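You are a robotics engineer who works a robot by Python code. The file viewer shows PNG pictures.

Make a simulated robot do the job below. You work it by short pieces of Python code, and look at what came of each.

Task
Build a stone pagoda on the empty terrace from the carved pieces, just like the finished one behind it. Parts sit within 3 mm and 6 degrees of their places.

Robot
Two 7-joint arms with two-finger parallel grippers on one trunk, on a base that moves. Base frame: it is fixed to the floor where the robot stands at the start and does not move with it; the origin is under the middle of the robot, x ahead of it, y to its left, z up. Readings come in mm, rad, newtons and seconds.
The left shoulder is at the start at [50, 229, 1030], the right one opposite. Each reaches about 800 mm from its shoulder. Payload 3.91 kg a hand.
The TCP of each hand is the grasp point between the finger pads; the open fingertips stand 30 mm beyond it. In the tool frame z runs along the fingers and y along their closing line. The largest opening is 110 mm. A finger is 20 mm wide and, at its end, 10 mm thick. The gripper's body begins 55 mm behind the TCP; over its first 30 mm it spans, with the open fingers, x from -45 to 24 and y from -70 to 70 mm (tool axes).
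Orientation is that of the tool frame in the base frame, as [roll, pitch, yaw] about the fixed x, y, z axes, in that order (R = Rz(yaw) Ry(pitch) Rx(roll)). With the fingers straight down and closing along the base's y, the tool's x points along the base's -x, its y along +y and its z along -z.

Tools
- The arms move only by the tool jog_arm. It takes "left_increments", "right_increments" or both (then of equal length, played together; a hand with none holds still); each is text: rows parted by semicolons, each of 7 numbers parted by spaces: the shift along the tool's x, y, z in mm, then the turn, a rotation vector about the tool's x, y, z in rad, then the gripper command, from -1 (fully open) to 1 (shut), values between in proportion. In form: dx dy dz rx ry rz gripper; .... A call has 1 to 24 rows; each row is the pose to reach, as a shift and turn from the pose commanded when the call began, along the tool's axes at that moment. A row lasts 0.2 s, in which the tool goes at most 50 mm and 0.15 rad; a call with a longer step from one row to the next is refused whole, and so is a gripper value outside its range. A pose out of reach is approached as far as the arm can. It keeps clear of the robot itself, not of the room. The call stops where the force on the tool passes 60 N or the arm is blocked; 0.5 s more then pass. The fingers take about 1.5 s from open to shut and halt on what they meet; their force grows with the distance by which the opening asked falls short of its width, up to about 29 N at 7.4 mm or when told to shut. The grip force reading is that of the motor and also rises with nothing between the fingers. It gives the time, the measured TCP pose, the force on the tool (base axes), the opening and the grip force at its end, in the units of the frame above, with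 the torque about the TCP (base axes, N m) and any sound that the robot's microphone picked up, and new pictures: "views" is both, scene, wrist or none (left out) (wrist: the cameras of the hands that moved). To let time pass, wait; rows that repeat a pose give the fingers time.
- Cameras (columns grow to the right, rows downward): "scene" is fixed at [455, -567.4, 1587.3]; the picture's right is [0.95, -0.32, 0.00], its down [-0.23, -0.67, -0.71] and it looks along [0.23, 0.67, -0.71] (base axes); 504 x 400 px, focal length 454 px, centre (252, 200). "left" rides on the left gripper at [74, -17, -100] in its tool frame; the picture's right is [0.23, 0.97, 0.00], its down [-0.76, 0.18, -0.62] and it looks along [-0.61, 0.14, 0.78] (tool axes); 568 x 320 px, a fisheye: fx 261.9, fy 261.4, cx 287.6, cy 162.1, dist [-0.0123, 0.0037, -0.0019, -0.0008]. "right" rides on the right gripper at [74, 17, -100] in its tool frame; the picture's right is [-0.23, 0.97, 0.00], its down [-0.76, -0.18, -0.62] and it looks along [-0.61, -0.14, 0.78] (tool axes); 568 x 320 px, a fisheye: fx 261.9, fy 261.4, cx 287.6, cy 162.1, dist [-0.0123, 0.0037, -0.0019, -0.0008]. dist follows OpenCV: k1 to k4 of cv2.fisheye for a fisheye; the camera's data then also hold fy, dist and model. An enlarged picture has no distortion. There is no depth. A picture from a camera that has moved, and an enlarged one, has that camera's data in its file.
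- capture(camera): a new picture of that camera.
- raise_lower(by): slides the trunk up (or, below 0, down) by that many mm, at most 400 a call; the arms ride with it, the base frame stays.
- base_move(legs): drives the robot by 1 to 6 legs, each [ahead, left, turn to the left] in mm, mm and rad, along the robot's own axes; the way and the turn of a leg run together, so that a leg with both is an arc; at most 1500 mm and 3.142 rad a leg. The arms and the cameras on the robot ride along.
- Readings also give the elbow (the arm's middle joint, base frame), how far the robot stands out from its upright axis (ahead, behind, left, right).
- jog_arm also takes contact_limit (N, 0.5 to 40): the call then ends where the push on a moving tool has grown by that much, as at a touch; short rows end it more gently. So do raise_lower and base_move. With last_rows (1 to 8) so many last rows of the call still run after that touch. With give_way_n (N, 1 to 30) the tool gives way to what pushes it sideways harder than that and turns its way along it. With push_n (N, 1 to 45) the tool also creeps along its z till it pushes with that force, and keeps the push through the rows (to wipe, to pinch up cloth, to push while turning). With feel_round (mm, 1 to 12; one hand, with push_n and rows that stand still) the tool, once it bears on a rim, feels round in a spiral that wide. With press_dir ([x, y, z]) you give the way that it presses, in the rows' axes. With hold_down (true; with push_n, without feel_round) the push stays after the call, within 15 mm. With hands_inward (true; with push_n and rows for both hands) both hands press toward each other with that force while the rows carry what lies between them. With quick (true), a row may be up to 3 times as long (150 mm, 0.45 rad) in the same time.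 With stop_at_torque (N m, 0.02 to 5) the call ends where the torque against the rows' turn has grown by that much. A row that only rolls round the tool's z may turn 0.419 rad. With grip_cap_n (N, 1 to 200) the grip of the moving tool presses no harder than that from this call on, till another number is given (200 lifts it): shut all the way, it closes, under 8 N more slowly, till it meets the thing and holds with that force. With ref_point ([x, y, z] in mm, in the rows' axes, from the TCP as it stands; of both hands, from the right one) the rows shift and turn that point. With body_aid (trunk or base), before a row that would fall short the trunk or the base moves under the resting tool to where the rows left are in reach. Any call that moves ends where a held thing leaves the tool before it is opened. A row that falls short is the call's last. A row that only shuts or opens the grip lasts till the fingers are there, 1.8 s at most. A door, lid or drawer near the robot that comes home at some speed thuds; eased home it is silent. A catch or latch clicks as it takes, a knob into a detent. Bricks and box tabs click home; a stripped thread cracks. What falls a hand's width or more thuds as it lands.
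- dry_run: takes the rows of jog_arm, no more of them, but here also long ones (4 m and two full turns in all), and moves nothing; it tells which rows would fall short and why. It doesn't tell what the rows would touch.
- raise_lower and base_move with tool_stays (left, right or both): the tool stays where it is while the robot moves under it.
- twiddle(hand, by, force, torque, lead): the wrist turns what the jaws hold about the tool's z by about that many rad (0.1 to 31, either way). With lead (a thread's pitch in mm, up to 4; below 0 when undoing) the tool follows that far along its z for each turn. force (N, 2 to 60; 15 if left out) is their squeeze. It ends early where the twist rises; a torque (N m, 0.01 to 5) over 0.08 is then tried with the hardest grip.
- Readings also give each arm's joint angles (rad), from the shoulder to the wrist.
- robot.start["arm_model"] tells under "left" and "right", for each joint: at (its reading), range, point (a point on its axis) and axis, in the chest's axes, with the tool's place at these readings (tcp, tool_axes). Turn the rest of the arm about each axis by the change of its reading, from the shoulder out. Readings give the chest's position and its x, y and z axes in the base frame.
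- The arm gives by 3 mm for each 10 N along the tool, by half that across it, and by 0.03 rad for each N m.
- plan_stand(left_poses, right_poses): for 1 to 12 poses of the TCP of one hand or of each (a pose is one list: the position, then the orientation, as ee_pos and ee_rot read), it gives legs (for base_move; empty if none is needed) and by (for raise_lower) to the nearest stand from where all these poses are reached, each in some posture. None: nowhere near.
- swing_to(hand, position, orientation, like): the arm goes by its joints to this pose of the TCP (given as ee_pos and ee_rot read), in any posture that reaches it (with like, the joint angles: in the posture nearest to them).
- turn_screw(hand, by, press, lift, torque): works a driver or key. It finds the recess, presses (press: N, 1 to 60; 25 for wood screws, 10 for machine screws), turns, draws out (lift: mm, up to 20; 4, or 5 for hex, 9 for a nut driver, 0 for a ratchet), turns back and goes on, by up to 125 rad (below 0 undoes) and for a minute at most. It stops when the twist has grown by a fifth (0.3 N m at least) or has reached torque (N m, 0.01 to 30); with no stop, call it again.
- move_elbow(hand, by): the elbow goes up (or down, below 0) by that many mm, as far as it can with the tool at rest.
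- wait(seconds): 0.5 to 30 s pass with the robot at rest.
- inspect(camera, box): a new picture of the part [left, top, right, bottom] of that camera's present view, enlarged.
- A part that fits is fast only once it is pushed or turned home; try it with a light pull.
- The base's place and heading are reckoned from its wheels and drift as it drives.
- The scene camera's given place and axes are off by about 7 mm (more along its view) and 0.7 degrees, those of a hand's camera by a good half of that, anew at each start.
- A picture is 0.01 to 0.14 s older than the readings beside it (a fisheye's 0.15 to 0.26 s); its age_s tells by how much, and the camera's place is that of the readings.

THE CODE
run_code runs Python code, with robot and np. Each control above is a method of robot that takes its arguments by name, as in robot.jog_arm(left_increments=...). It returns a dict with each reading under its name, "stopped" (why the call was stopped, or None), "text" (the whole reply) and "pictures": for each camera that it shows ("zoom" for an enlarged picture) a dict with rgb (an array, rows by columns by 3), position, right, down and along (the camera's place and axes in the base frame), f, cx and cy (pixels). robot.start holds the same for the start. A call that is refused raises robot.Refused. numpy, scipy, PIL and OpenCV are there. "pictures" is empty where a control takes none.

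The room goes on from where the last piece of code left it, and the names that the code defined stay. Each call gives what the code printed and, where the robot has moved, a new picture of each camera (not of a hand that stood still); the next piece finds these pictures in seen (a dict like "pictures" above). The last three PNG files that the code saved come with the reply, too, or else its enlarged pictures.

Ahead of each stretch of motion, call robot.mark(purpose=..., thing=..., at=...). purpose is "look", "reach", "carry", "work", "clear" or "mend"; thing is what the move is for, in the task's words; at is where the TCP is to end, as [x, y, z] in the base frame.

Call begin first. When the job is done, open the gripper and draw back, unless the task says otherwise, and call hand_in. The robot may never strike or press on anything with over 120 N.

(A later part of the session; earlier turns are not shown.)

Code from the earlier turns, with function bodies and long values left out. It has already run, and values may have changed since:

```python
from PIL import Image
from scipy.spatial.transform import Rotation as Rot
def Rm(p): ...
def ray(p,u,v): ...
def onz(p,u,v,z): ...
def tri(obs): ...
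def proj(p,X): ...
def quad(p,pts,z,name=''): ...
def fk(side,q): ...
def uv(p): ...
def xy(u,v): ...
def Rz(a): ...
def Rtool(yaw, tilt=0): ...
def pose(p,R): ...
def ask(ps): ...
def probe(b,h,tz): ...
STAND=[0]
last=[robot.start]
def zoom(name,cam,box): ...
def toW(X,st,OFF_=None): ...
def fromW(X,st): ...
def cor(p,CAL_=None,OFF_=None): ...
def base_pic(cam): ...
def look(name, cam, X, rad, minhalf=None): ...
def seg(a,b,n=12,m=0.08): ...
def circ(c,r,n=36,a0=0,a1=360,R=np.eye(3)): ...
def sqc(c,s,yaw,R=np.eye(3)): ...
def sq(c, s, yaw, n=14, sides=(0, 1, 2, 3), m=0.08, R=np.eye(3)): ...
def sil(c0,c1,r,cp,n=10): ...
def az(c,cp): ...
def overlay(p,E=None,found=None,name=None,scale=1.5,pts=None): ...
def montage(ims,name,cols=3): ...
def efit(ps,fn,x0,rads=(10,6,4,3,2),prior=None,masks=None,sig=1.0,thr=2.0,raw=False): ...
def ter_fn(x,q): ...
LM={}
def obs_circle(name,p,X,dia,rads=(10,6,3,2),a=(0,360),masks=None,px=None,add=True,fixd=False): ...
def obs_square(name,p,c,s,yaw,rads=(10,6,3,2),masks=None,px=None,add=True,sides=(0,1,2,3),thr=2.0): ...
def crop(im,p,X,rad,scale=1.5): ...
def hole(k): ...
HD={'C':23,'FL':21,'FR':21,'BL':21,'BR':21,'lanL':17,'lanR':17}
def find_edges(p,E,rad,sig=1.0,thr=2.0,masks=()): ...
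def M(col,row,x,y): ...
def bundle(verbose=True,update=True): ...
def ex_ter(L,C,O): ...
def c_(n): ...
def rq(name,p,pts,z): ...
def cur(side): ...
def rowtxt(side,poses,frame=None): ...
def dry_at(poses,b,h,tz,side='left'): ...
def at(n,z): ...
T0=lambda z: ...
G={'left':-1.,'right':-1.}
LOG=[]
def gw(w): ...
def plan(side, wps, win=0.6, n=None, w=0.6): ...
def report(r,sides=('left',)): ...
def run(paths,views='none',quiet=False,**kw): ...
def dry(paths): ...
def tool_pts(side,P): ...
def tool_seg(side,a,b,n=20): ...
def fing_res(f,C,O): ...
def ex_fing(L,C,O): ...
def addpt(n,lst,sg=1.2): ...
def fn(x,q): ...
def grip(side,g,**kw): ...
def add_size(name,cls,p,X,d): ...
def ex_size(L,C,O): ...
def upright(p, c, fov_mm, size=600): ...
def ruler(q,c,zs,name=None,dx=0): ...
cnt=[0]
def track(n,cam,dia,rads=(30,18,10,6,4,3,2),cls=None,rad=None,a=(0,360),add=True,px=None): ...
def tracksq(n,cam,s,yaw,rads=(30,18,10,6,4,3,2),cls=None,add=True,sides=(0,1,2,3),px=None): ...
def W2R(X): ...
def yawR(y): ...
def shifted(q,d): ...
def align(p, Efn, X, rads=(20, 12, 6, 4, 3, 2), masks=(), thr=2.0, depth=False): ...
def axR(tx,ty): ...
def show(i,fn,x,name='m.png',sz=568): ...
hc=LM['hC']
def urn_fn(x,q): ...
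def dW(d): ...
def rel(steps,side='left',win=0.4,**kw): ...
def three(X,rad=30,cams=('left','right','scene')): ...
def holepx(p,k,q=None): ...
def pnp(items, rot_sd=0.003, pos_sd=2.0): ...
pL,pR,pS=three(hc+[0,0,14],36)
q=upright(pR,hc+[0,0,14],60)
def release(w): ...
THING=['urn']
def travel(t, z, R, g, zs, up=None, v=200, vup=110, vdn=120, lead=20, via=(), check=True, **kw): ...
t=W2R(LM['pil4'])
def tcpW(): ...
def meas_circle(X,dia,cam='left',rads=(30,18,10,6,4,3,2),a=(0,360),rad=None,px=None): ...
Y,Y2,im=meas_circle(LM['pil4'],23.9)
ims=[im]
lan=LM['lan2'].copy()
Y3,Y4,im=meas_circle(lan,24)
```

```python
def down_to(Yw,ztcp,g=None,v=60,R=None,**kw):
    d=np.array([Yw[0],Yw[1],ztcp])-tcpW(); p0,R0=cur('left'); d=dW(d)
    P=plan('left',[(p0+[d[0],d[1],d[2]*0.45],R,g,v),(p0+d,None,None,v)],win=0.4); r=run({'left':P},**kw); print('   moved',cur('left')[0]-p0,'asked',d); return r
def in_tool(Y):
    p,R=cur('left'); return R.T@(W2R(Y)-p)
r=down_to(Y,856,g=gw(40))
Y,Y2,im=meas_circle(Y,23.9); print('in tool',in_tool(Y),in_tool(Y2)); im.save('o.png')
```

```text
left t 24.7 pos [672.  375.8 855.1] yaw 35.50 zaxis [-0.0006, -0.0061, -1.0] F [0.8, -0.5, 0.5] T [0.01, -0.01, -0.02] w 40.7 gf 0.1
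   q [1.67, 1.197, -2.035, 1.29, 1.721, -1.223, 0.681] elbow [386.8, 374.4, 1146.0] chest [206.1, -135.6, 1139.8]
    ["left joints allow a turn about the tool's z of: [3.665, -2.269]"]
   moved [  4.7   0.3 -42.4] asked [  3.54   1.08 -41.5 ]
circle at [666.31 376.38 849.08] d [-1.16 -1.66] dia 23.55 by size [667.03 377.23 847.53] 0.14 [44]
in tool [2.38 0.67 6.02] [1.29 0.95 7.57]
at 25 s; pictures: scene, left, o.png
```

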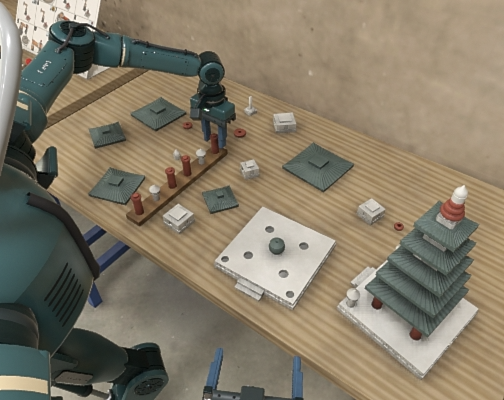

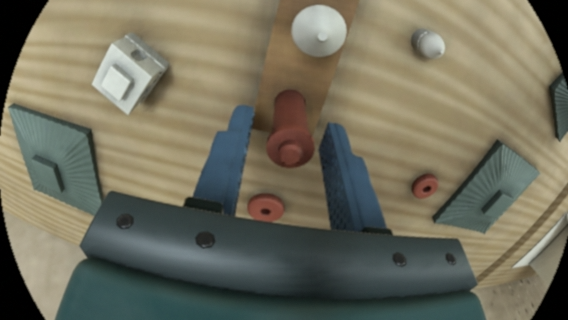

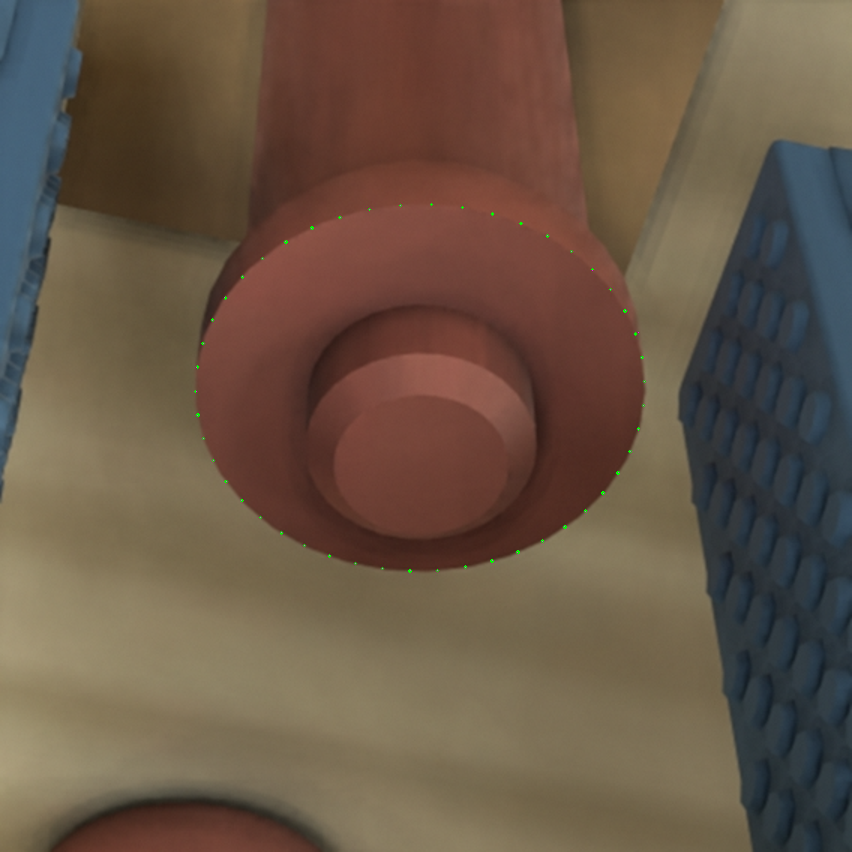

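```python
r=grip('left',1.)
Y,Y2,im=meas_circle(Y2,23.9); print('in tool',in_tool(Y2)); 
t=W2R(LM['hBL'])
robot.mark(purpose='carry',thing='pillar',at=[t[0],t[1],862])
r=travel(t,886,Rtool(35),None,zs=945,vup=70,up=45,lead=25,vdn=100)
```

```text
left t 25.5 pos [672.1 375.8 855.1] yaw 35.50 zaxis [-0.0006, -0.0061, -1.0] F [1.0, -0.3, 0.8] T [0.0, 0.01, 0.01] w 22.6 gf 29.1
   q [1.669, 1.197, -2.035, 1.29, 1.721, -1.223, 0.681] elbow [386.8, 374.4, 1146.0] chest [206.2, -135.6, 1139.8]
    ["left joints allow a turn about the tool's z of: [3.665, -2.269]"]
circle at [668.4  377.36 847.53] d [1.37 0.14] dia 24.16 by size [667.87 376.74 848.66] 0.39 [37]
in tool [0.98 0.12 6.44]
18 rows; every row is in reach
left t 29.5 pos [708.4  64.2 884. ] yaw 35.10 zaxis [-0.0003, 0.0005, -1.0] F [0.0, 0.5, -1.0] T [-0.01, -0.01, 0.01] w 22.6 gf 29.0
   q [1.695, 0.672, -1.957, 1.583, 1.667, -1.264, 1.492] elbow [508.5, 271.2, 1163.7] chest [206.2, -135.6, 1140.0]
    ["left joints allow a turn about the tool's z of: [4.363, -1.571]"]
at 30 s; pictures: scene, left, 497_zoom.png
```

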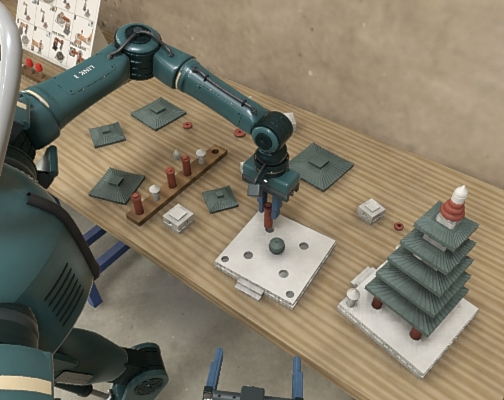

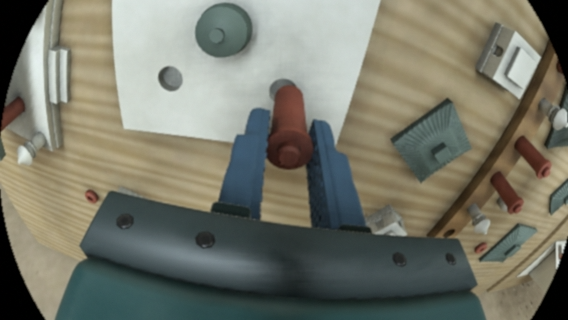

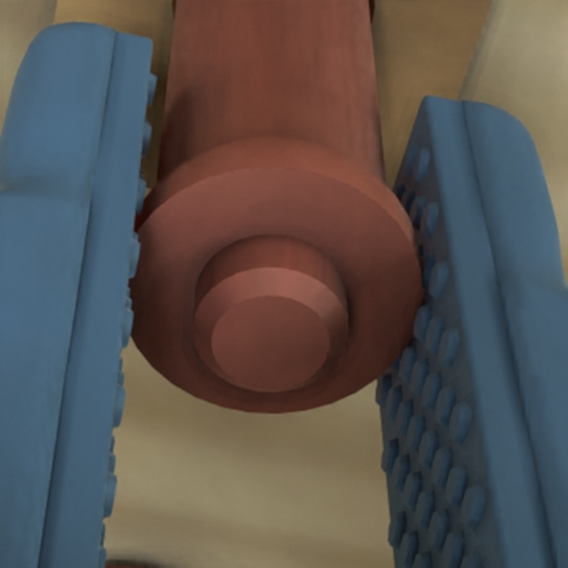

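```python
def pil_fn(x,q):
    b=x[:3]; R=axR(x[3],x[4]); ax=R[:,2]; cp=q['position']; a0=az(b,cp)
    if q['cam']=='left': return np.vstack([circ(b+ax*x[5],11.95,24,a0-55,a0+55,R),circ(b+ax*x[5],11.95,24,a0+130,a0+230,R),circ(b+ax*1.2,10,24,a0-70,a0+70,R),sil(b+ax*3,b+ax*28,10,cp,10)])
    if q['cam']=='right': return np.vstack([sil(b+ax*3,b+ax*38,10,cp,18),circ(b,8.8,12,a0-50,a0+50,R)])
    return np.vstack([circ(b+ax*1.2,10,20,a0-65,a0+65,R),sil(b+ax*3,b+ax*25,10,cp,12)])
def peg_view(k,hgt=20,rad=40):
    h=LM['h'+k]; ps=three(h+[0,0,hgt],rad); return ps
def peg_fit(k,ps,fn,x0,prior,arcs=((-85,85),(-180,180),(-85,85)),rads=(20,12,8,5,3,2),use=(0,1,2),arads=(30,18,10,6,4,3,2)):
    h=LM['h'+k]; qs=[]
    for j in use:
        a=arcs[j]; qs.append(align(ps[j],lambda q:circ(h,HD[k]/2-.05,48,az(h,q['position'])+a[0],az(h,q['position'])+a[1]),h,rads=arads if j==0 else (10,6,4,3,2)))
    x0=np.array(x0,float); x0[:3]+=qs[0]['position']-cor(ps[use[0]])['position']
    x,i=efit(qs,fn,x0,rads=rads,prior=prior,raw=True,thr=1.5)
    print('foot-hole',x[:3]-h,'lean deg',np.degrees(x[3:5]),x[5:],i['med'],i['n']); show(i,fn,x); return x[:3]-h,x
ps=peg_view('BL',28,46)
b=tool_pts('left',[1,0.1,6.5+64])
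d,x=peg_fit('BL',ps,pil_fn,[*b,0,0,64],[10,10,10,.05,.05,.5],arcs=((-120,20),(-180,180),(-85,85)))
```

```text
align left [0.52 0.84 0.42] med 0.07 31 / 48
  align right [ 0.6  -0.38 -0.71] med 0.20 34 / 48
  align scene [-0.08 -0.03 -0.05] med 0.09 48 / 48
foot-hole [-3.51  2.34 12.25] lean deg [ 0.28 -0.82] [63.87] 0.27 [90, 47, 41]
at 30 s; pictures: m.png
```

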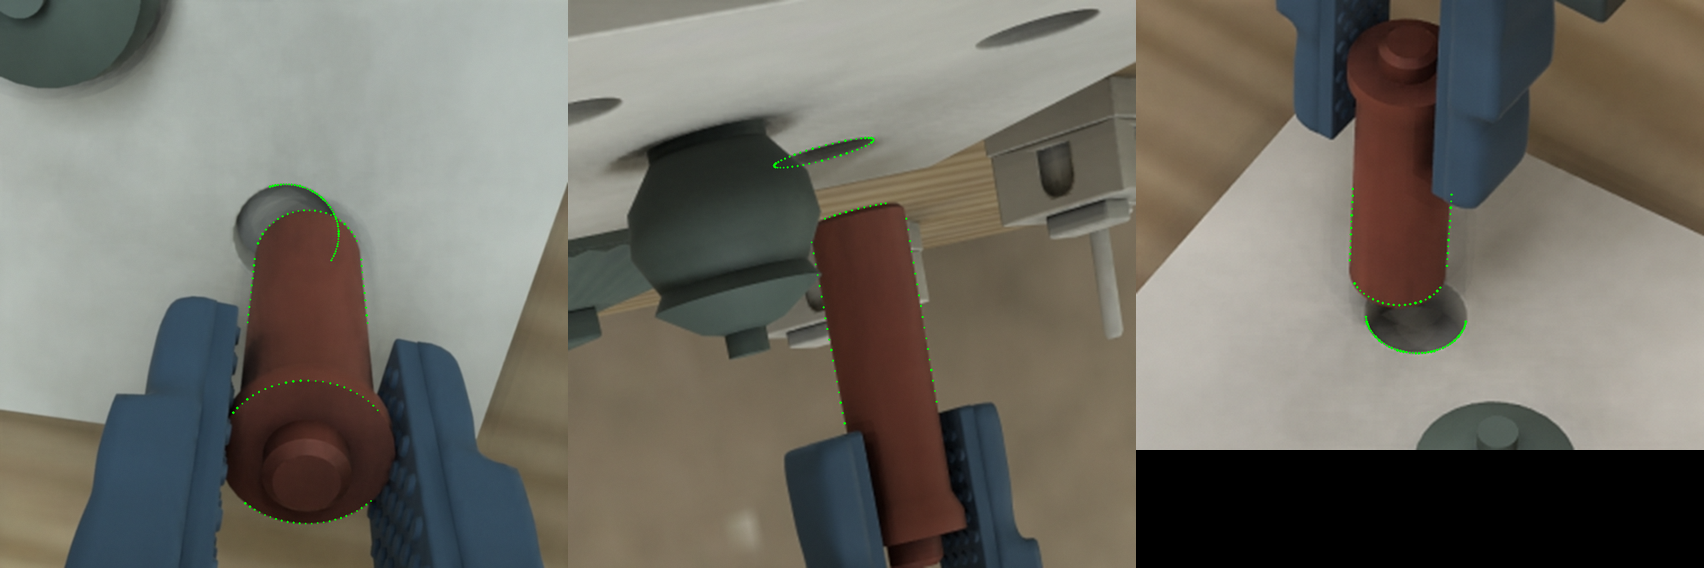

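```python
def close_in(d,above=3.,v=25):
    return rel([([-d[0],-d[1],-(d[2]-above)*0.6],None,v),([-d[0],-d[1],-(d[2]-above)],None,v*.7)],quiet=True)
r=close_in(d)
ps=peg_view('BL',24,44)
b=tool_pts('left',[1,0.1,6.5+64])
d,x=peg_fit('BL',ps,pil_fn,[*b,x[3],x[4],64],[10,10,10,.05,.05,.5],arcs=((-65,65),(-180,180),(-70,70)))
```

```text
moved [ 3.2 -4.  -8.9] asked [ 3.5  -2.35 -9.25]
  align left [-0.84  0.31 -0.13] med 0.08 48 / 48
  align right [ 0.51 -0.32 -0.56] med 0.18 34 / 48
  align scene [ 0.11 -0.05 -0.  ] med 0.14 48 / 48
foot-hole [-0.29 -1.35  0.02] lean deg [ 0.59 -0.69] [67.43] 0.24 [80, 36, 25]
at 31 s; pictures: scene, left, m.png
```

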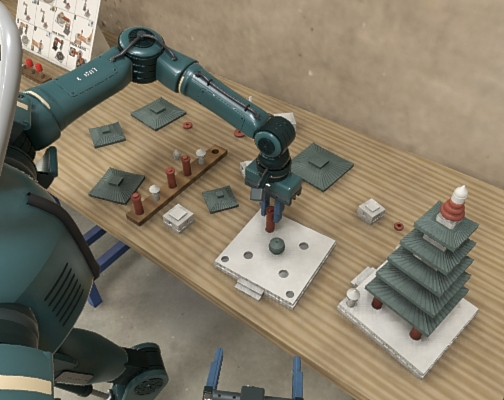

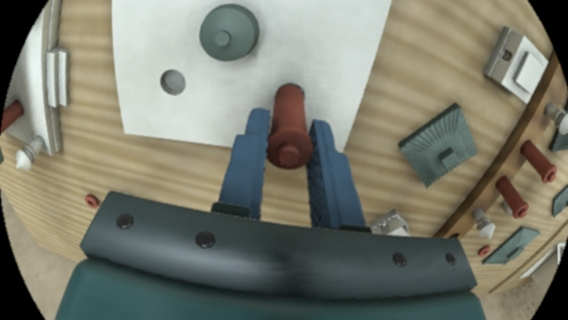

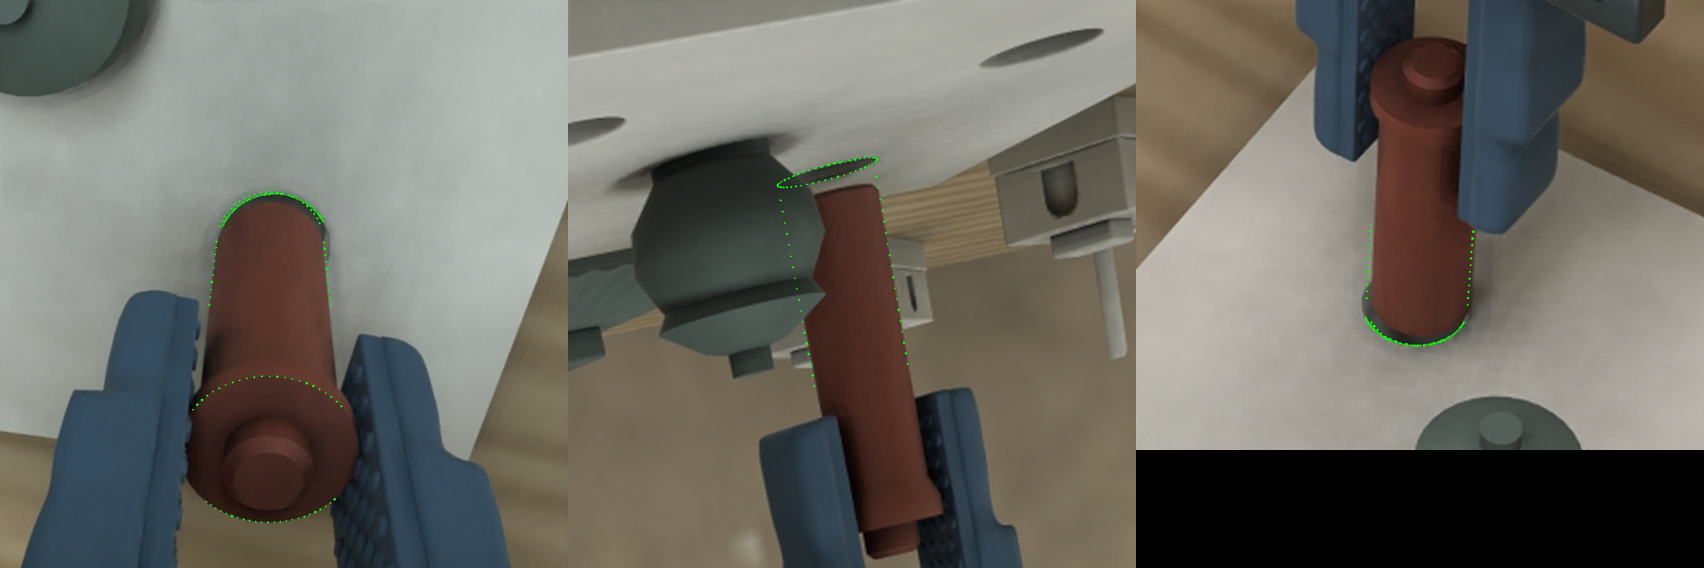

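```python
def redq(q):
    q2={k:v for k,v in q.items() if not k.startswith('_g')}; a=q['rgb'].astype(float); r=np.clip((a[...,0]-a[...,1])*3+20,0,255)
    q2['rgb']=np.repeat(r[...,None],3,2).astype(np.uint8); q2['rgb0']=q['rgb']; return q2
def peg_fit(k,ps,fn,x0,prior,arcs=((-85,85),(-180,180),(-85,85)),rads=(20,12,8,5,3,2),use=(0,1,2),arads=(30,18,10,6,4,3,2),red=False):
    h=LM['h'+k]; qs=[]
    for j in use:
        a=arcs[j]; qs.append(align(ps[j],lambda q:circ(h,HD[k]/2-.05,48,az(h,q['position'])+a[0],az(h,q['position'])+a[1]),h,rads=arads if j==0 else (10,6,4,3,2)))
    x0=np.array(x0,float); x0[:3]+=qs[0]['position']-cor(ps[use[0]])['position']
    x,i=efit([redq(q) for q in qs] if red else qs,fn,x0,rads=rads,prior=prior,raw=True,thr=1.5); i['qs']=qs
    print('foot-hole',x[:3]-h,'lean deg',np.degrees(x[3:5]),x[5:],i['med'],i['n']); show(i,fn,x); return x[:3]-h,x
def pil_fn(x,q):
    b=x[:3]; R=axR(x[3],x[4]); ax=R[:,2]; cp=q['position']; a0=az(b,cp)
    if q['cam']=='left': return np.vstack([circ(b+ax*x[5],11.95,24,a0+130,a0+230,R),circ(b+ax*1.2,10,24,a0-70,a0+70,R),sil(b+ax*3,b+ax*48,10,cp,14)])
    if q['cam']=='right': return np.vstack([sil(b+ax*3,b+ax*40,10,cp,18),circ(b,8.8,12,a0-50,a0+50,R)])
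    return np.vstack([circ(b+ax*1.2,10,20,a0-65,a0+65,R),sil(b+ax*3,b+ax*25,10,cp,12)])
d,x=peg_fit('BL',ps,pil_fn,[*b,0.005,-0.014,64],[10,10,10,.05,.05,.2],arcs=((-65,65),(-180,180),(-70,70)),red=True)
```

```text
align left [-0.84  0.31 -0.13] med 0.08 48 / 48
  align right [ 0.51 -0.32 -0.56] med 0.18 34 / 48
  align scene [ 0.11 -0.05 -0.  ] med 0.14 48 / 48
foot-hole [-0.09 -1.31  4.53] lean deg [-0.07 -1.15] [63.54] 0.27 [74, 35, 15]
at 31 s; pictures: m.png
```

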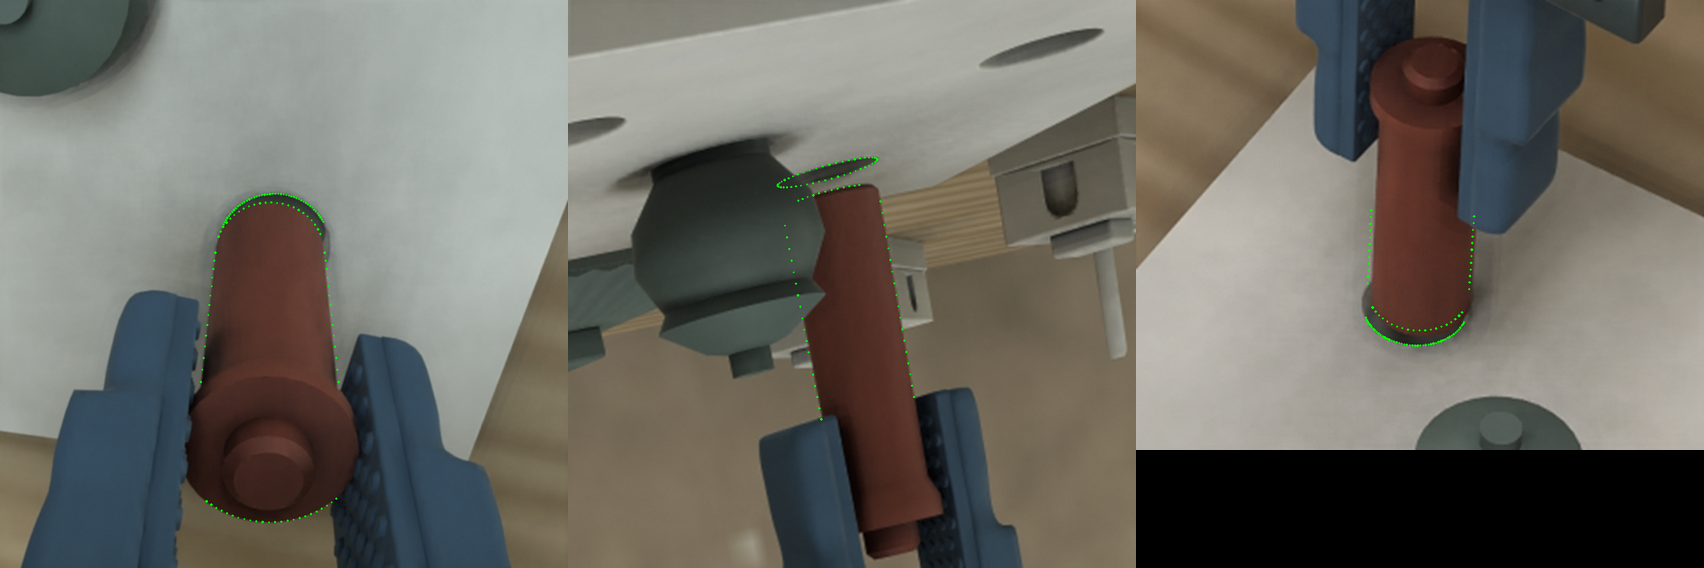

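```python
def insert(d,depth,over=1.5,lim=5,v=9):
    return rel([([-d[0],-d[1],-max(d[2]-1.5,d[2]*.5)],None,v),([-d[0],-d[1],-(d[2]+depth+over)],None,v)],contact_limit=lim)
r=insert([-0.1,-1.4,4.5],10)
def check(X,fov=90,zs=range(795,875,10),name='m.png'):
    pL,pR,pS=three(X,fov/2); q=upright(pR,X,fov,568); montage([Image.fromarray(pL['rgb']),ruler(q,X,zs,dx=220),Image.fromarray(pS['rgb'])],name)
check(LM['hBL']+[0,0,30])
```

```text
left t 33.2 pos [711.2  61.9 861.3] yaw 35.10 zaxis [-0.0003, 0.0005, -1.0] F [-0.9, 0.8, 4.3] T [-0.01, 0.05, 0.01] w 22.6 gf 29.6
   q [1.646, 0.651, -1.96, 1.545, 1.642, -1.23, 1.485] elbow [512.4, 264.5, 1149.2] chest [205.8, -135.7, 1140.1]
    ["left joints allow a turn about the tool's z of: [4.363, -1.571]"]
   moved [ -0.4   1.7 -13.8] asked [  0.11   1.4  -16.  ]
at 33 s; pictures: scene, left, m.png
```

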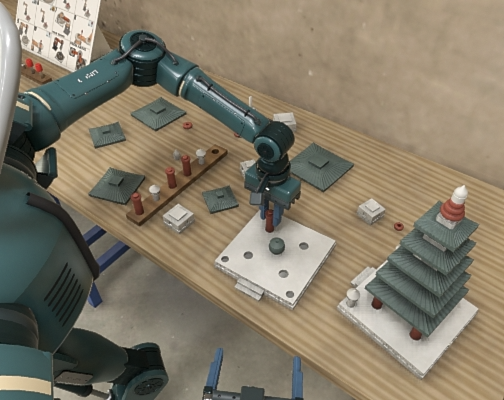

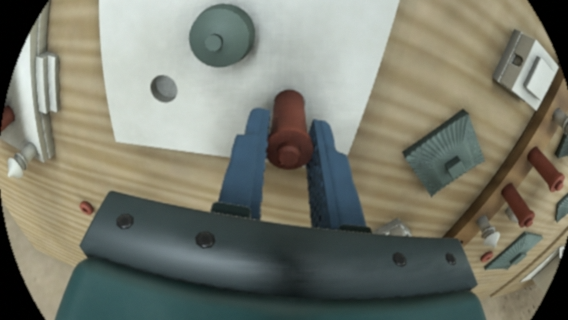

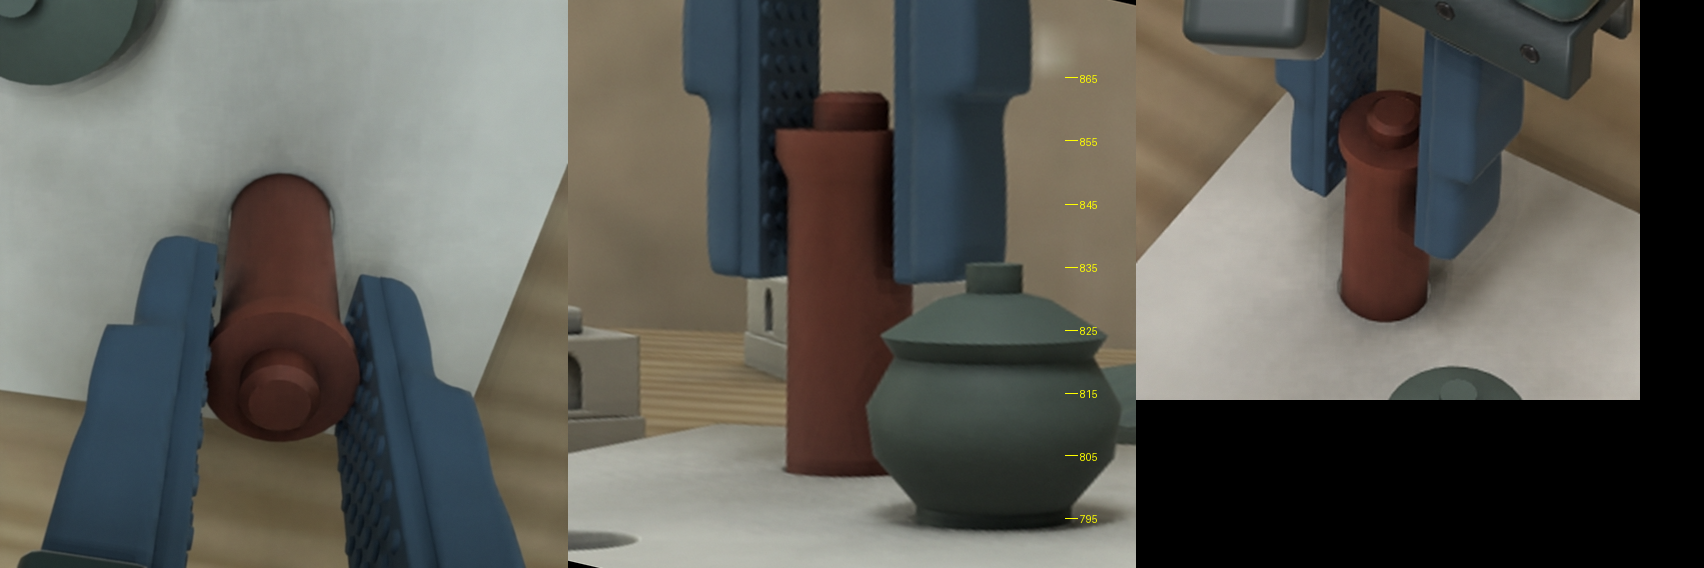

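```python
r=release(42)
t=W2R(LM['pil3'])
robot.mark(purpose='reach',thing='pillar',at=[t[0],t[1],856])
r=travel(t,897,Rtool(35),gw(44),zs=920)
Y,Y2,im=meas_circle(LM['pil3'],23.9); print(in_tool(Y2)); im.resize((568,568)).save('o.png')
```

```text
left t 34.4 pos [711.2  61.9 861.3] yaw 35.10 zaxis [-0.0003, 0.0005, -1.0] F [-0.2, -0.2, 0.3] T [-0.03, -0.02, -0.04] w 41.6 gf 0.1
   q [1.646, 0.651, -1.96, 1.546, 1.642, -1.23, 1.487] elbow [512.4, 264.5, 1149.2] chest [206.2, -135.6, 1140.0]
    ["left joints allow a turn about the tool's z of: [4.363, -1.571]"]
14 rows; every row is in reach
left t 38.2 pos [580.3 313.5 896.5] yaw 34.81 zaxis [0.0057, 0.0059, -1.0] F [0.5, 0.5, 0.6] T [-0.02, 0.0, 0.0] w 43.3 gf 0.1
   q [1.752, 1.501, -1.944, 1.873, 1.52, -1.382, 0.988] elbow [298.4, 402.8, 1141.5] chest [206.4, -135.0, 1142.1]
    ["left joints allow a turn about the tool's z of: [3.84, -1.92]"]
circle at [576.07 312.8  849.05] d [1.03 0.22] dia 24.05 by size [575.76 312.44 849.95] 0.19 [44]
[ 2.77 -1.   46.53]
at 38 s; pictures: scene, left, o.png
```

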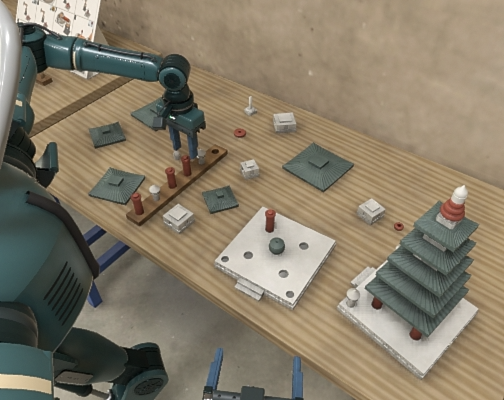

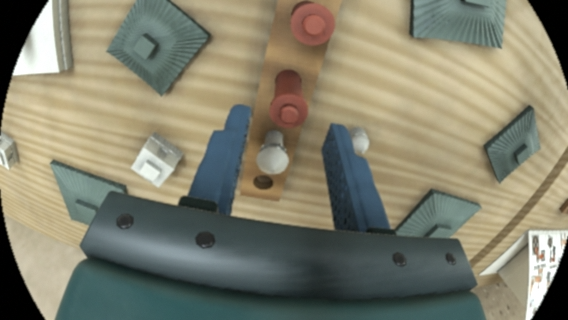

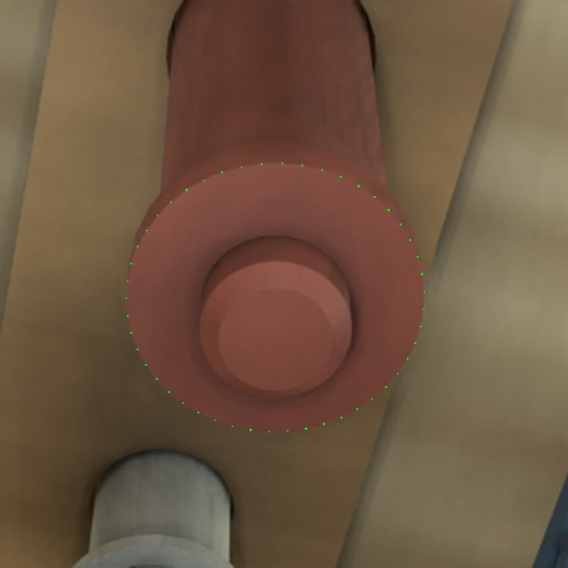

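```python
def pick_pillar(Y2):
    r=down_to(Y2,Y2[2]+6.5,g=gw(40))
    Y,Y2,im=meas_circle(Y2,23.9); e=in_tool(Y2); print('in tool',e)
    if abs(e[1])>2.2 or abs(e[0])>4: im.save('o.png'); raise RuntimeError('off centre')
    r=grip('left',1.)
    if not 21<r['left_gripper_width']<24.5: raise RuntimeError('odd width')
    return e
def carry_pillar(k,e,zs=955):
    t=W2R(LM['h'+k]); t[:2]-=(Rtool(35)@[e[0],0,0])[:2]
    robot.mark(purpose='carry',thing='pillar',at=[t[0],t[1],862])
    return travel(t,802.4+64+e[2]+9,Rtool(35),None,zs=zs,vup=80,up=50,lead=12,vdn=100)
e=pick_pillar(Y2)
r=carry_pillar('BR',e)
ps=peg_view('BR',28,46)
b=tool_pts('left',[e[0],0,e[2]+64])
d,x=peg_fit('BR',ps,pil_fn,[*b,0,0,64],[10,10,10,.05,.05,.2],arcs=((-75,75),(-180,180),(-80,80)),red=True,rads=(30,20,12,8,5,3,2))
```

```text
left t 39.7 pos [577.5 308.7 855.6] yaw 34.81 zaxis [0.0057, 0.0059, -1.0] F [0.1, -0.4, 0.2] T [0.0, 0.0, 0.03] w 40.2 gf 0.0
   q [1.665, 1.477, -1.984, 1.857, 1.48, -1.26, 1.007] elbow [305.2, 399.7, 1139.1] chest [206.3, -135.0, 1142.1]
    ["left joints allow a turn about the tool's z of: [4.014, -1.92]"]
   moved [ -2.8  -4.8 -40.9] asked [ -1.44  -2.13 -40.05]
circle at [573.48 310.59 849.95] d [-2.28 -1.86] dia 23.18 by size [575.02 312.42 846.76] 0.19 [46]
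in tool [-1.95  1.81  8.86]
left t 40.5 pos [577.6 308.7 855.6] yaw 34.81 zaxis [0.0057, 0.0059, -1.0] F [-0.2, 0.2, -0.7] T [0.01, 0.03, -0.01] w 22.7 gf 28.8
   q [1.665, 1.477, -1.984, 1.857, 1.48, -1.26, 1.007] elbow [305.2, 399.7, 1139.1] chest [206.4, -135.0, 1142.1]
    ["left joints allow a turn about the tool's z of: [4.014, -1.92]"]
20 rows; every row is in reach
left t 44.8 pos [763.7  -8.5 884.8] yaw 34.81 zaxis [-0.0057, -0.0059, -1.0] F [-1.1, 0.1, -0.6] T [0.01, -0.04, 0.01] w 22.7 gf 28.5
   q [1.635, 0.382, -1.902, 1.225, 1.744, -1.302, 1.422] elbow [549.4, 189.8, 1152.3] chest [206.2, -135.3, 1137.7]
    ["left joints allow a turn about the tool's z of: [4.363, -1.571]"]
  align left [-0.16  1.79  0.54] med 0.10 48 / 48
  align right [ 0.31 -0.28 -0.41] med 0.36 48 / 48
  align scene [0.1  0.05 0.08] med 0.05 48 / 48
foot-hole [ 0.34  1.86 12.29] lean deg [2.43 0.46] [62.11] 0.26 [76, 48, 23]
at 45 s; pictures: scene, left, m.png
```

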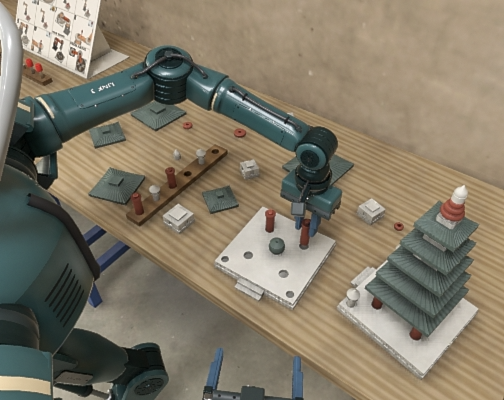

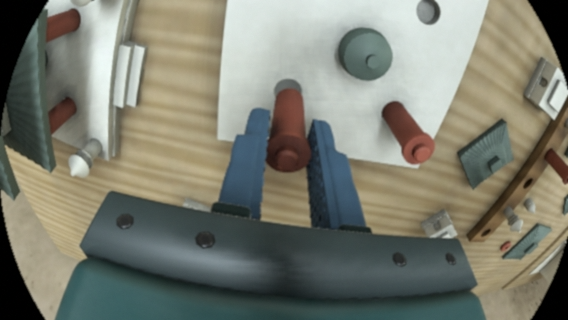

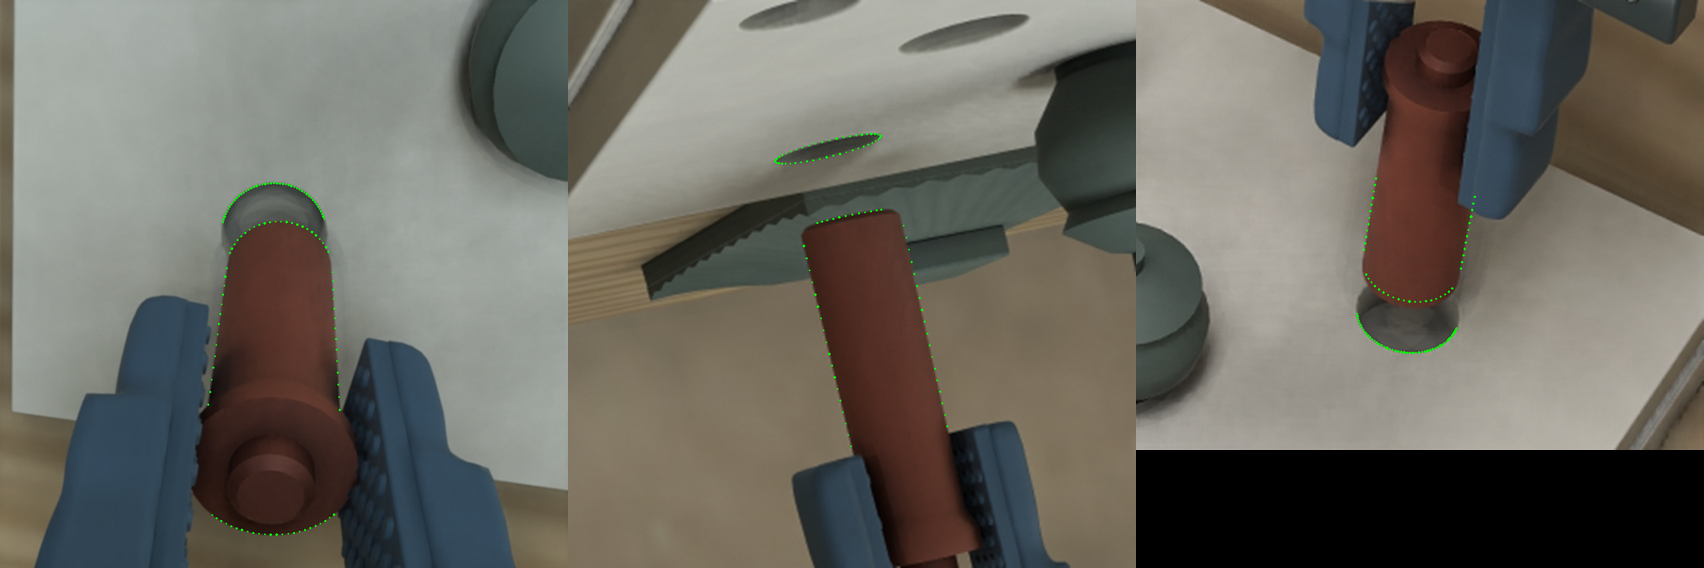

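```python
CMD={'left':(cur('left')[0].copy(),Rot.from_rotvec([0,0,np.radians(.26)]).as_matrix()@cur('left')[1]),'right':cur('right')}
ERR=[]
def plan(side,wps,win=0.6,n=None,w=0.6):
    p0,R0=CMD[side]; K=[np.r_[p0,0,0,0,G[side]]]; T=[0]; Rp=R0
    for p,R,g,v in wps:
        R=Rp if R is None else R; k=np.r_[p,Rot.from_matrix(R@R0.T).as_rotvec(),K[-1][6] if g is None else g]
        T.append(T[-1]+max(np.linalg.norm(k[:3]-K[-1][:3])/v,Rot.from_matrix(R@Rp.T).magnitude()/w,0.02)); K.append(k); Rp=R
    K=np.array(K);T=np.array(T); tot=T[-1]+win
    n=n or int(np.ceil(tot/0.2-1e-6)); s=np.linspace(-win/2,win/2,31); wt=np.cos(np.pi*s/win*0.8); wt/=wt.sum(); out=[]
    for i in range(1,n+1):
        t=i/n*tot-win/2; k=np.array([np.interp(t+s,T,K[:,j])@wt for j in range(7)])
        out.append((k[:3],Rot.from_rotvec(k[3:6]).as_matrix()@R0,float(np.clip(k[6],-1,1))))
    return out
def err(side='left'):
    p,R=cur(side); return p-CMD[side][0],Rot.from_matrix(R@CMD[side][1].T).as_rotvec()
def run(paths,views='none',quiet=False,**kw):
    N=len(next(iter(paths.values())))
    for a in range(0,N,24):
        args={s+'_increments':rowtxt(s,P[a:a+24],CMD[s]) for s,P in paths.items()}
        r=robot.jog_arm(**args,views=views,**kw); last[0]=r; LOG.append(r)
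        for s,P in paths.items():
            e=P[a:a+24][-1]; G[s]=e[2]
            CMD[s]=(cur(s)[0],e[1] if Rot.from_matrix(e[1]@CMD[s][1].T).magnitude()<0.02 else cur(s)[1]) if r['stopped'] else (e[0],e[1])
        if r['stopped']: break
    if not quiet or r['stopped']: report(r,tuple(paths))
    if 'left' in paths: e=err(); ERR.append(np.r_[e[0],e[1]*1e3]); print('   err',ERR[-1],'F',r['left_contact_force'])
    return r
def dry(paths):
    out=[]
    for s,P in paths.items():
        idx=np.unique(np.round(np.linspace(0,len(P)-1,min(len(P),24))).astype(int))
        out.append(robot.dry_run(**{s+'_increments':rowtxt(s,[P[i] for i in idx],CMD[s])})['text'])
    return out
def report(r,sides=('left',)):
    for s in sides:
        R=Rot.from_euler('xyz',r[s+'_ee_rot']).as_matrix()
        print(s,'t',r['t'],'pos',np.array(r[s+'_ee_pos']),'yaw %.2f'%np.degrees(np.arctan2(-R[0,1],R[1,1])),'z',np.round(R[:,2],4).tolist(),'F',r[s+'_contact_force'],'T',r[s+'_wrist_torque'],'w',r[s+'_gripper_width'],'gf',r[s+'_finger_force'])
        print('   q',r[s+'_joint angles'],'elbow',r[s+'_elbow'],'chest',r['chest position'])
    if r['stopped']: print('STOPPED',r['stopped'])
    ex=[l for l in r['text'].split('\n') if not any(l.startswith(a) for a in('t:','left_','right_','trunk travel','robot x','stands out','chest ','left joints allow','right joints allow'))]
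    if ex: print('   ',ex)
def rel(steps,side='left',win=0.4,k=0.,turn=None,about=None,**kw):
    # steps: (shift in world axes, grip, speed); turn: world rotvec done within the first step, about the world point 'about'
    m0=cur(side)[0]; p0,R0=CMD[side]; p0=p0+k*err(side)[0]; R=None
    if turn is not None:
        Q=Rot.from_rotvec(dW(turn)).as_matrix(); R=Q@R0
        if about is not None: a=W2R(about); p0=p0+(Q@(m0-a)+a-m0)
    P=plan(side,[(p0+dW(d),R,g,v) for d,g,v in steps],win=win); r=run({side:P},**kw); print('   moved',cur(side)[0]-m0,'asked',P[-1][0]-p0); return r
def close_in(d,above=3.,v=25,**kw):
    return rel([([-d[0],-d[1],-(d[2]-above)*0.6],None,v),([-d[0],-d[1],-(d[2]-above)],None,v*.7)],quiet=True,**kw)
def unlean(lx,ly,yaw=0): return np.radians([ly,-lx,yaw])
r=close_in(d,turn=unlean(1.8,0),about=x[:3])
ps=peg_view('BR',24,44)
b=LM['hBR']+[0,0,3]
def peg_fit2(k,ps,x0,fn=pil_fn,prior=(10,10,10,.05,.05,.2),arcs=((-65,65),(-180,180),(-70,70)),**kw):
    return peg_fit(k,ps,fn,x0,list(prior),arcs=arcs,**kw)
d,x=peg_fit2('BR',ps,[*b,0.01,0.005,63.5],red=True)
```

```text
err [ 0.25  0.35 -2.45 -0.24  0.61 -2.62] F [-0.1, 0.8, -0.8]
   moved [ -2.3  -1.5 -11.8] asked [-0.35 -1.86 -9.29]
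  align left [-0.34  2.23  0.7 ] med 0.13 48 / 48
  align right [ 0.57 -0.5  -0.64] med 0.19 44 / 48
  align scene [0.02 0.1  0.08] med 0.15 48 / 48
foot-hole [-1.53 -0.97  2.35] lean deg [-0.07 -0.55] [63.49] 0.32 [76, 48, 33]
at 46 s; pictures: scene, left, m.png
```

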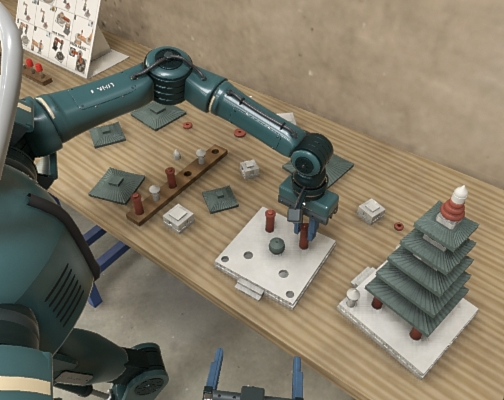

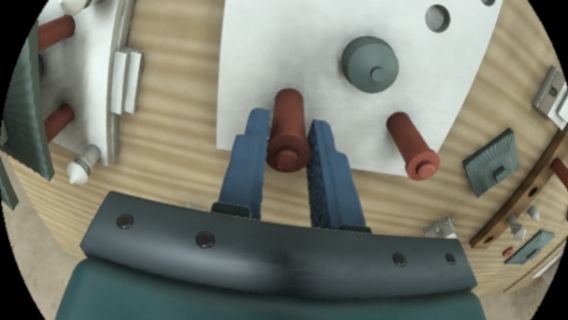

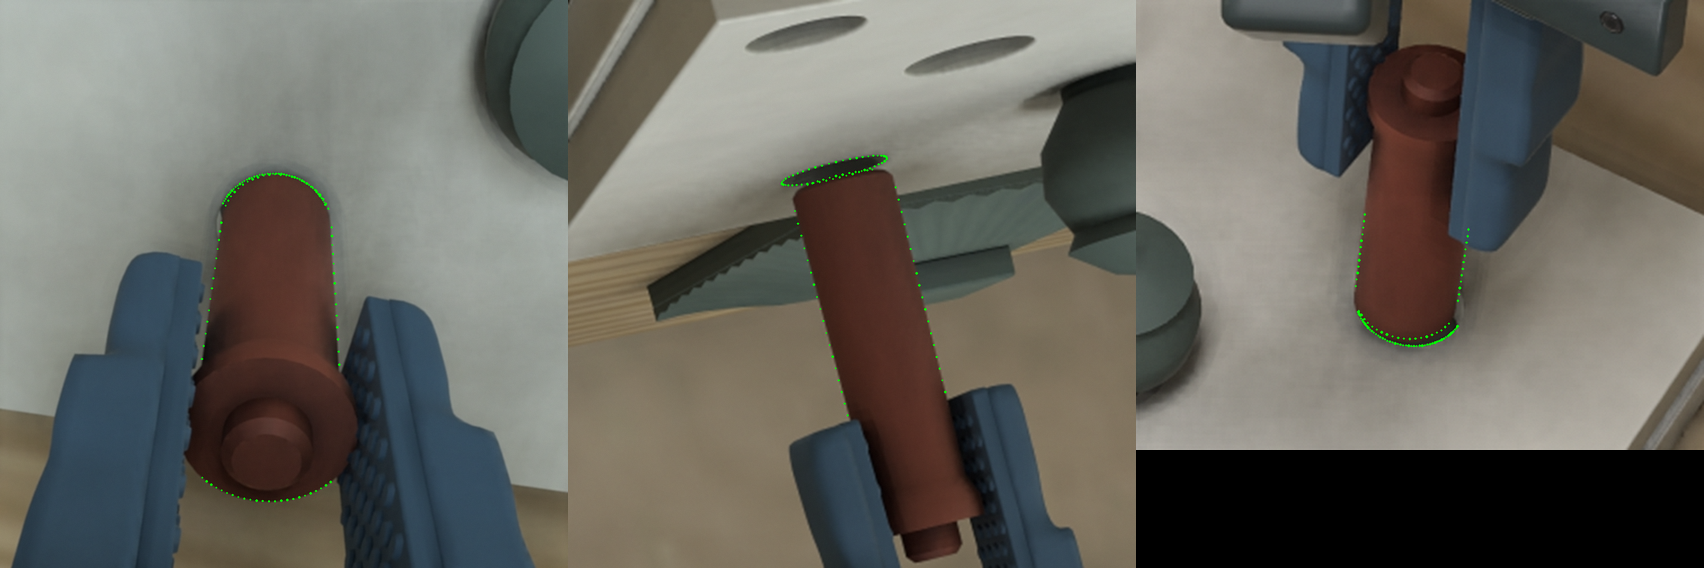

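```python
r=insert([-1.35,-0.8,2.35],10)
check(LM['hBR']+[0,0,30])
```

```text
left t 49.1 pos [763.   -9.3 862.7] yaw 34.91 z [0.0252, -0.0063, -0.9997] F [0.9, 0.6, 0.2] T [0.03, 0.01, 0.04] w 22.7 gf 29.5
   q [1.602, 0.389, -1.913, 1.251, 1.693, -1.246, 1.454] elbow [551.4, 191.6, 1141.7] chest [206.1, -135.2, 1137.6]
STOPPED stopped in row 11 (left hand): the force on the tool changed by as much as was asked; the commanded pose now lies on the row's line, as far along as the tool got
    ["stopped in row 11 (left hand): the force on the tool changed by as much as was asked; the commanded pose now lies on the row's line, as far along as the tool got"]
   err [ 0.    0.    0.   -0.24  0.61 -2.62] F [0.9, 0.6, 0.2]
   moved [  1.6   0.7 -10.3] asked [  1.35   0.79 -13.85]
at 49 s; pictures: scene, left, m.png
```

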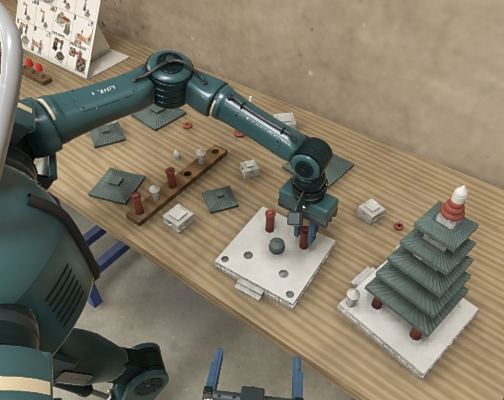

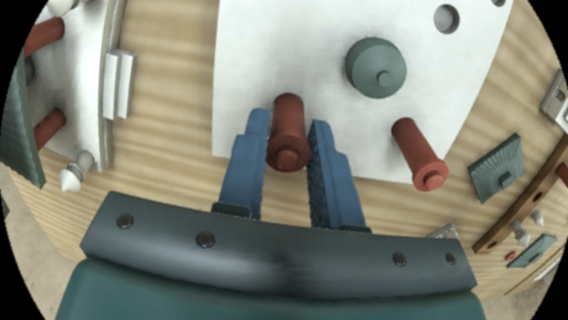

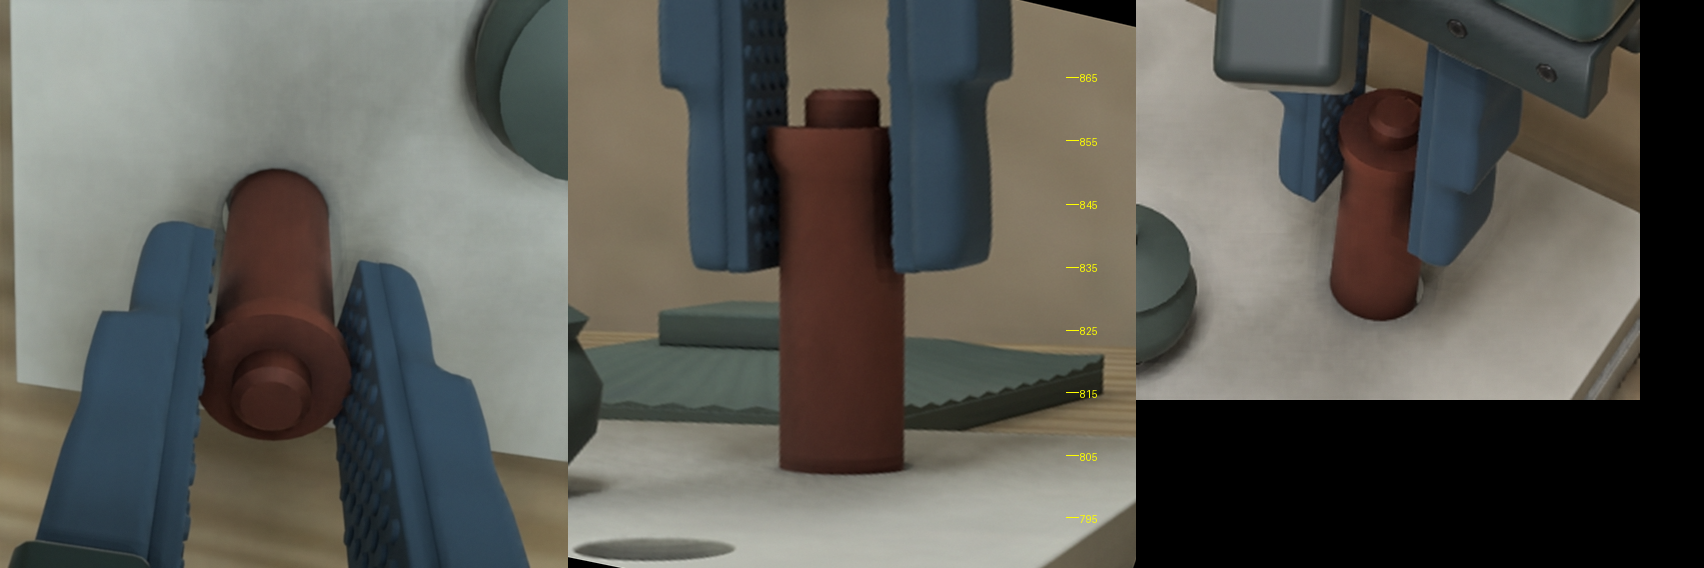

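```python
def travel(t,z,R,g,zs,up=None,v=200,vup=110,vdn=120,lead=20,via=(),check=True,**kw):
    p0,R0=CMD['left']; t=np.array([t[0],t[1],z],float); first=np.array(via[0][0]) if via else t; lastp=np.array(via[-1][0]) if via else p0
    d0=(first-p0)*[1,1,0]; d0/=np.linalg.norm(d0); d1=(t-lastp)*[1,1,0]; d1/=np.linalg.norm(d1)
    wps=[]
    up=up if up is not None else zs-p0[2]-12
    if up>0: wps.append((p0+[0,0,up],None,None,vup))
    if zs-p0[2]-up>1: wps.append((np.array([*(p0+d0*lead)[:2],zs]),None,None,v))
    for p,Rv in via: wps.append((np.array(p,float),Rv,g,v))
    if zs-z>15: wps+= [(np.array([*(t-d1*lead)[:2],zs]),R,g,v),(t,None,None,vdn)]
    else: wps.append((t,R,g,v))
    P=plan('left',wps); d=dry({'left':P})[0]
    print(len(P),'rows;',d)
    if check and 'every row' not in d: raise RuntimeError('not in reach')
    return run({'left':P},**kw)
def down_to(Yw,ztcp,g=None,v=60,**kw):
    d=np.array([Yw[0],Yw[1],ztcp])-tcpW()
    return rel([([d[0],d[1],d[2]*.45],g,v),(d,None,v)],quiet=True,**kw)
r=release(42)
t=W2R(LM['pil2'])
robot.mark(purpose='reach',thing='pillar',at=[t[0],t[1],856])
r=travel(t,895,Rtool(35),gw(44),zs=920)
Y,Y2,im=meas_circle(LM['pil2'],23.9); print(in_tool(Y2)); im.resize((568,568)).save('o.png')
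```

```text
left t 49.9 pos [763.   -9.3 862.7] yaw 34.91 z [0.0252, -0.0063, -0.9997] F [-0.6, -0.6, -0.7] T [-0.02, 0.0, 0.01] w 41.4 gf 0.0
   q [1.602, 0.389, -1.913, 1.251, 1.693, -1.246, 1.454] elbow [551.4, 191.6, 1141.7] chest [206.2, -135.2, 1137.7]
16 rows; every row is in reach
left t 53.4 pos [531.8 279.7 896.2] yaw 34.81 z [0.0029, -0.0024, -1.0] F [0.2, -0.4, 0.3] T [0.0, -0.01, -0.01] w 43.5 gf 0.0
   q [1.775, 1.623, -1.953, 2.107, 1.471, -1.419, 1.103] elbow [262.3, 406.0, 1130.2] chest [206.7, -135.7, 1139.7]
   err [-0.37 -0.09  1.2  -2.37 -2.88 -3.27] F [0.2, -0.4, 0.3]
circle at [528.35 281.29 849.03] d [-0.85  0.62] dia 23.78 by size [528.61 281.59 848.29] 0.19 [44]
[-0.35  1.13 47.91]
at 53 s; pictures: scene, left, o.png
```

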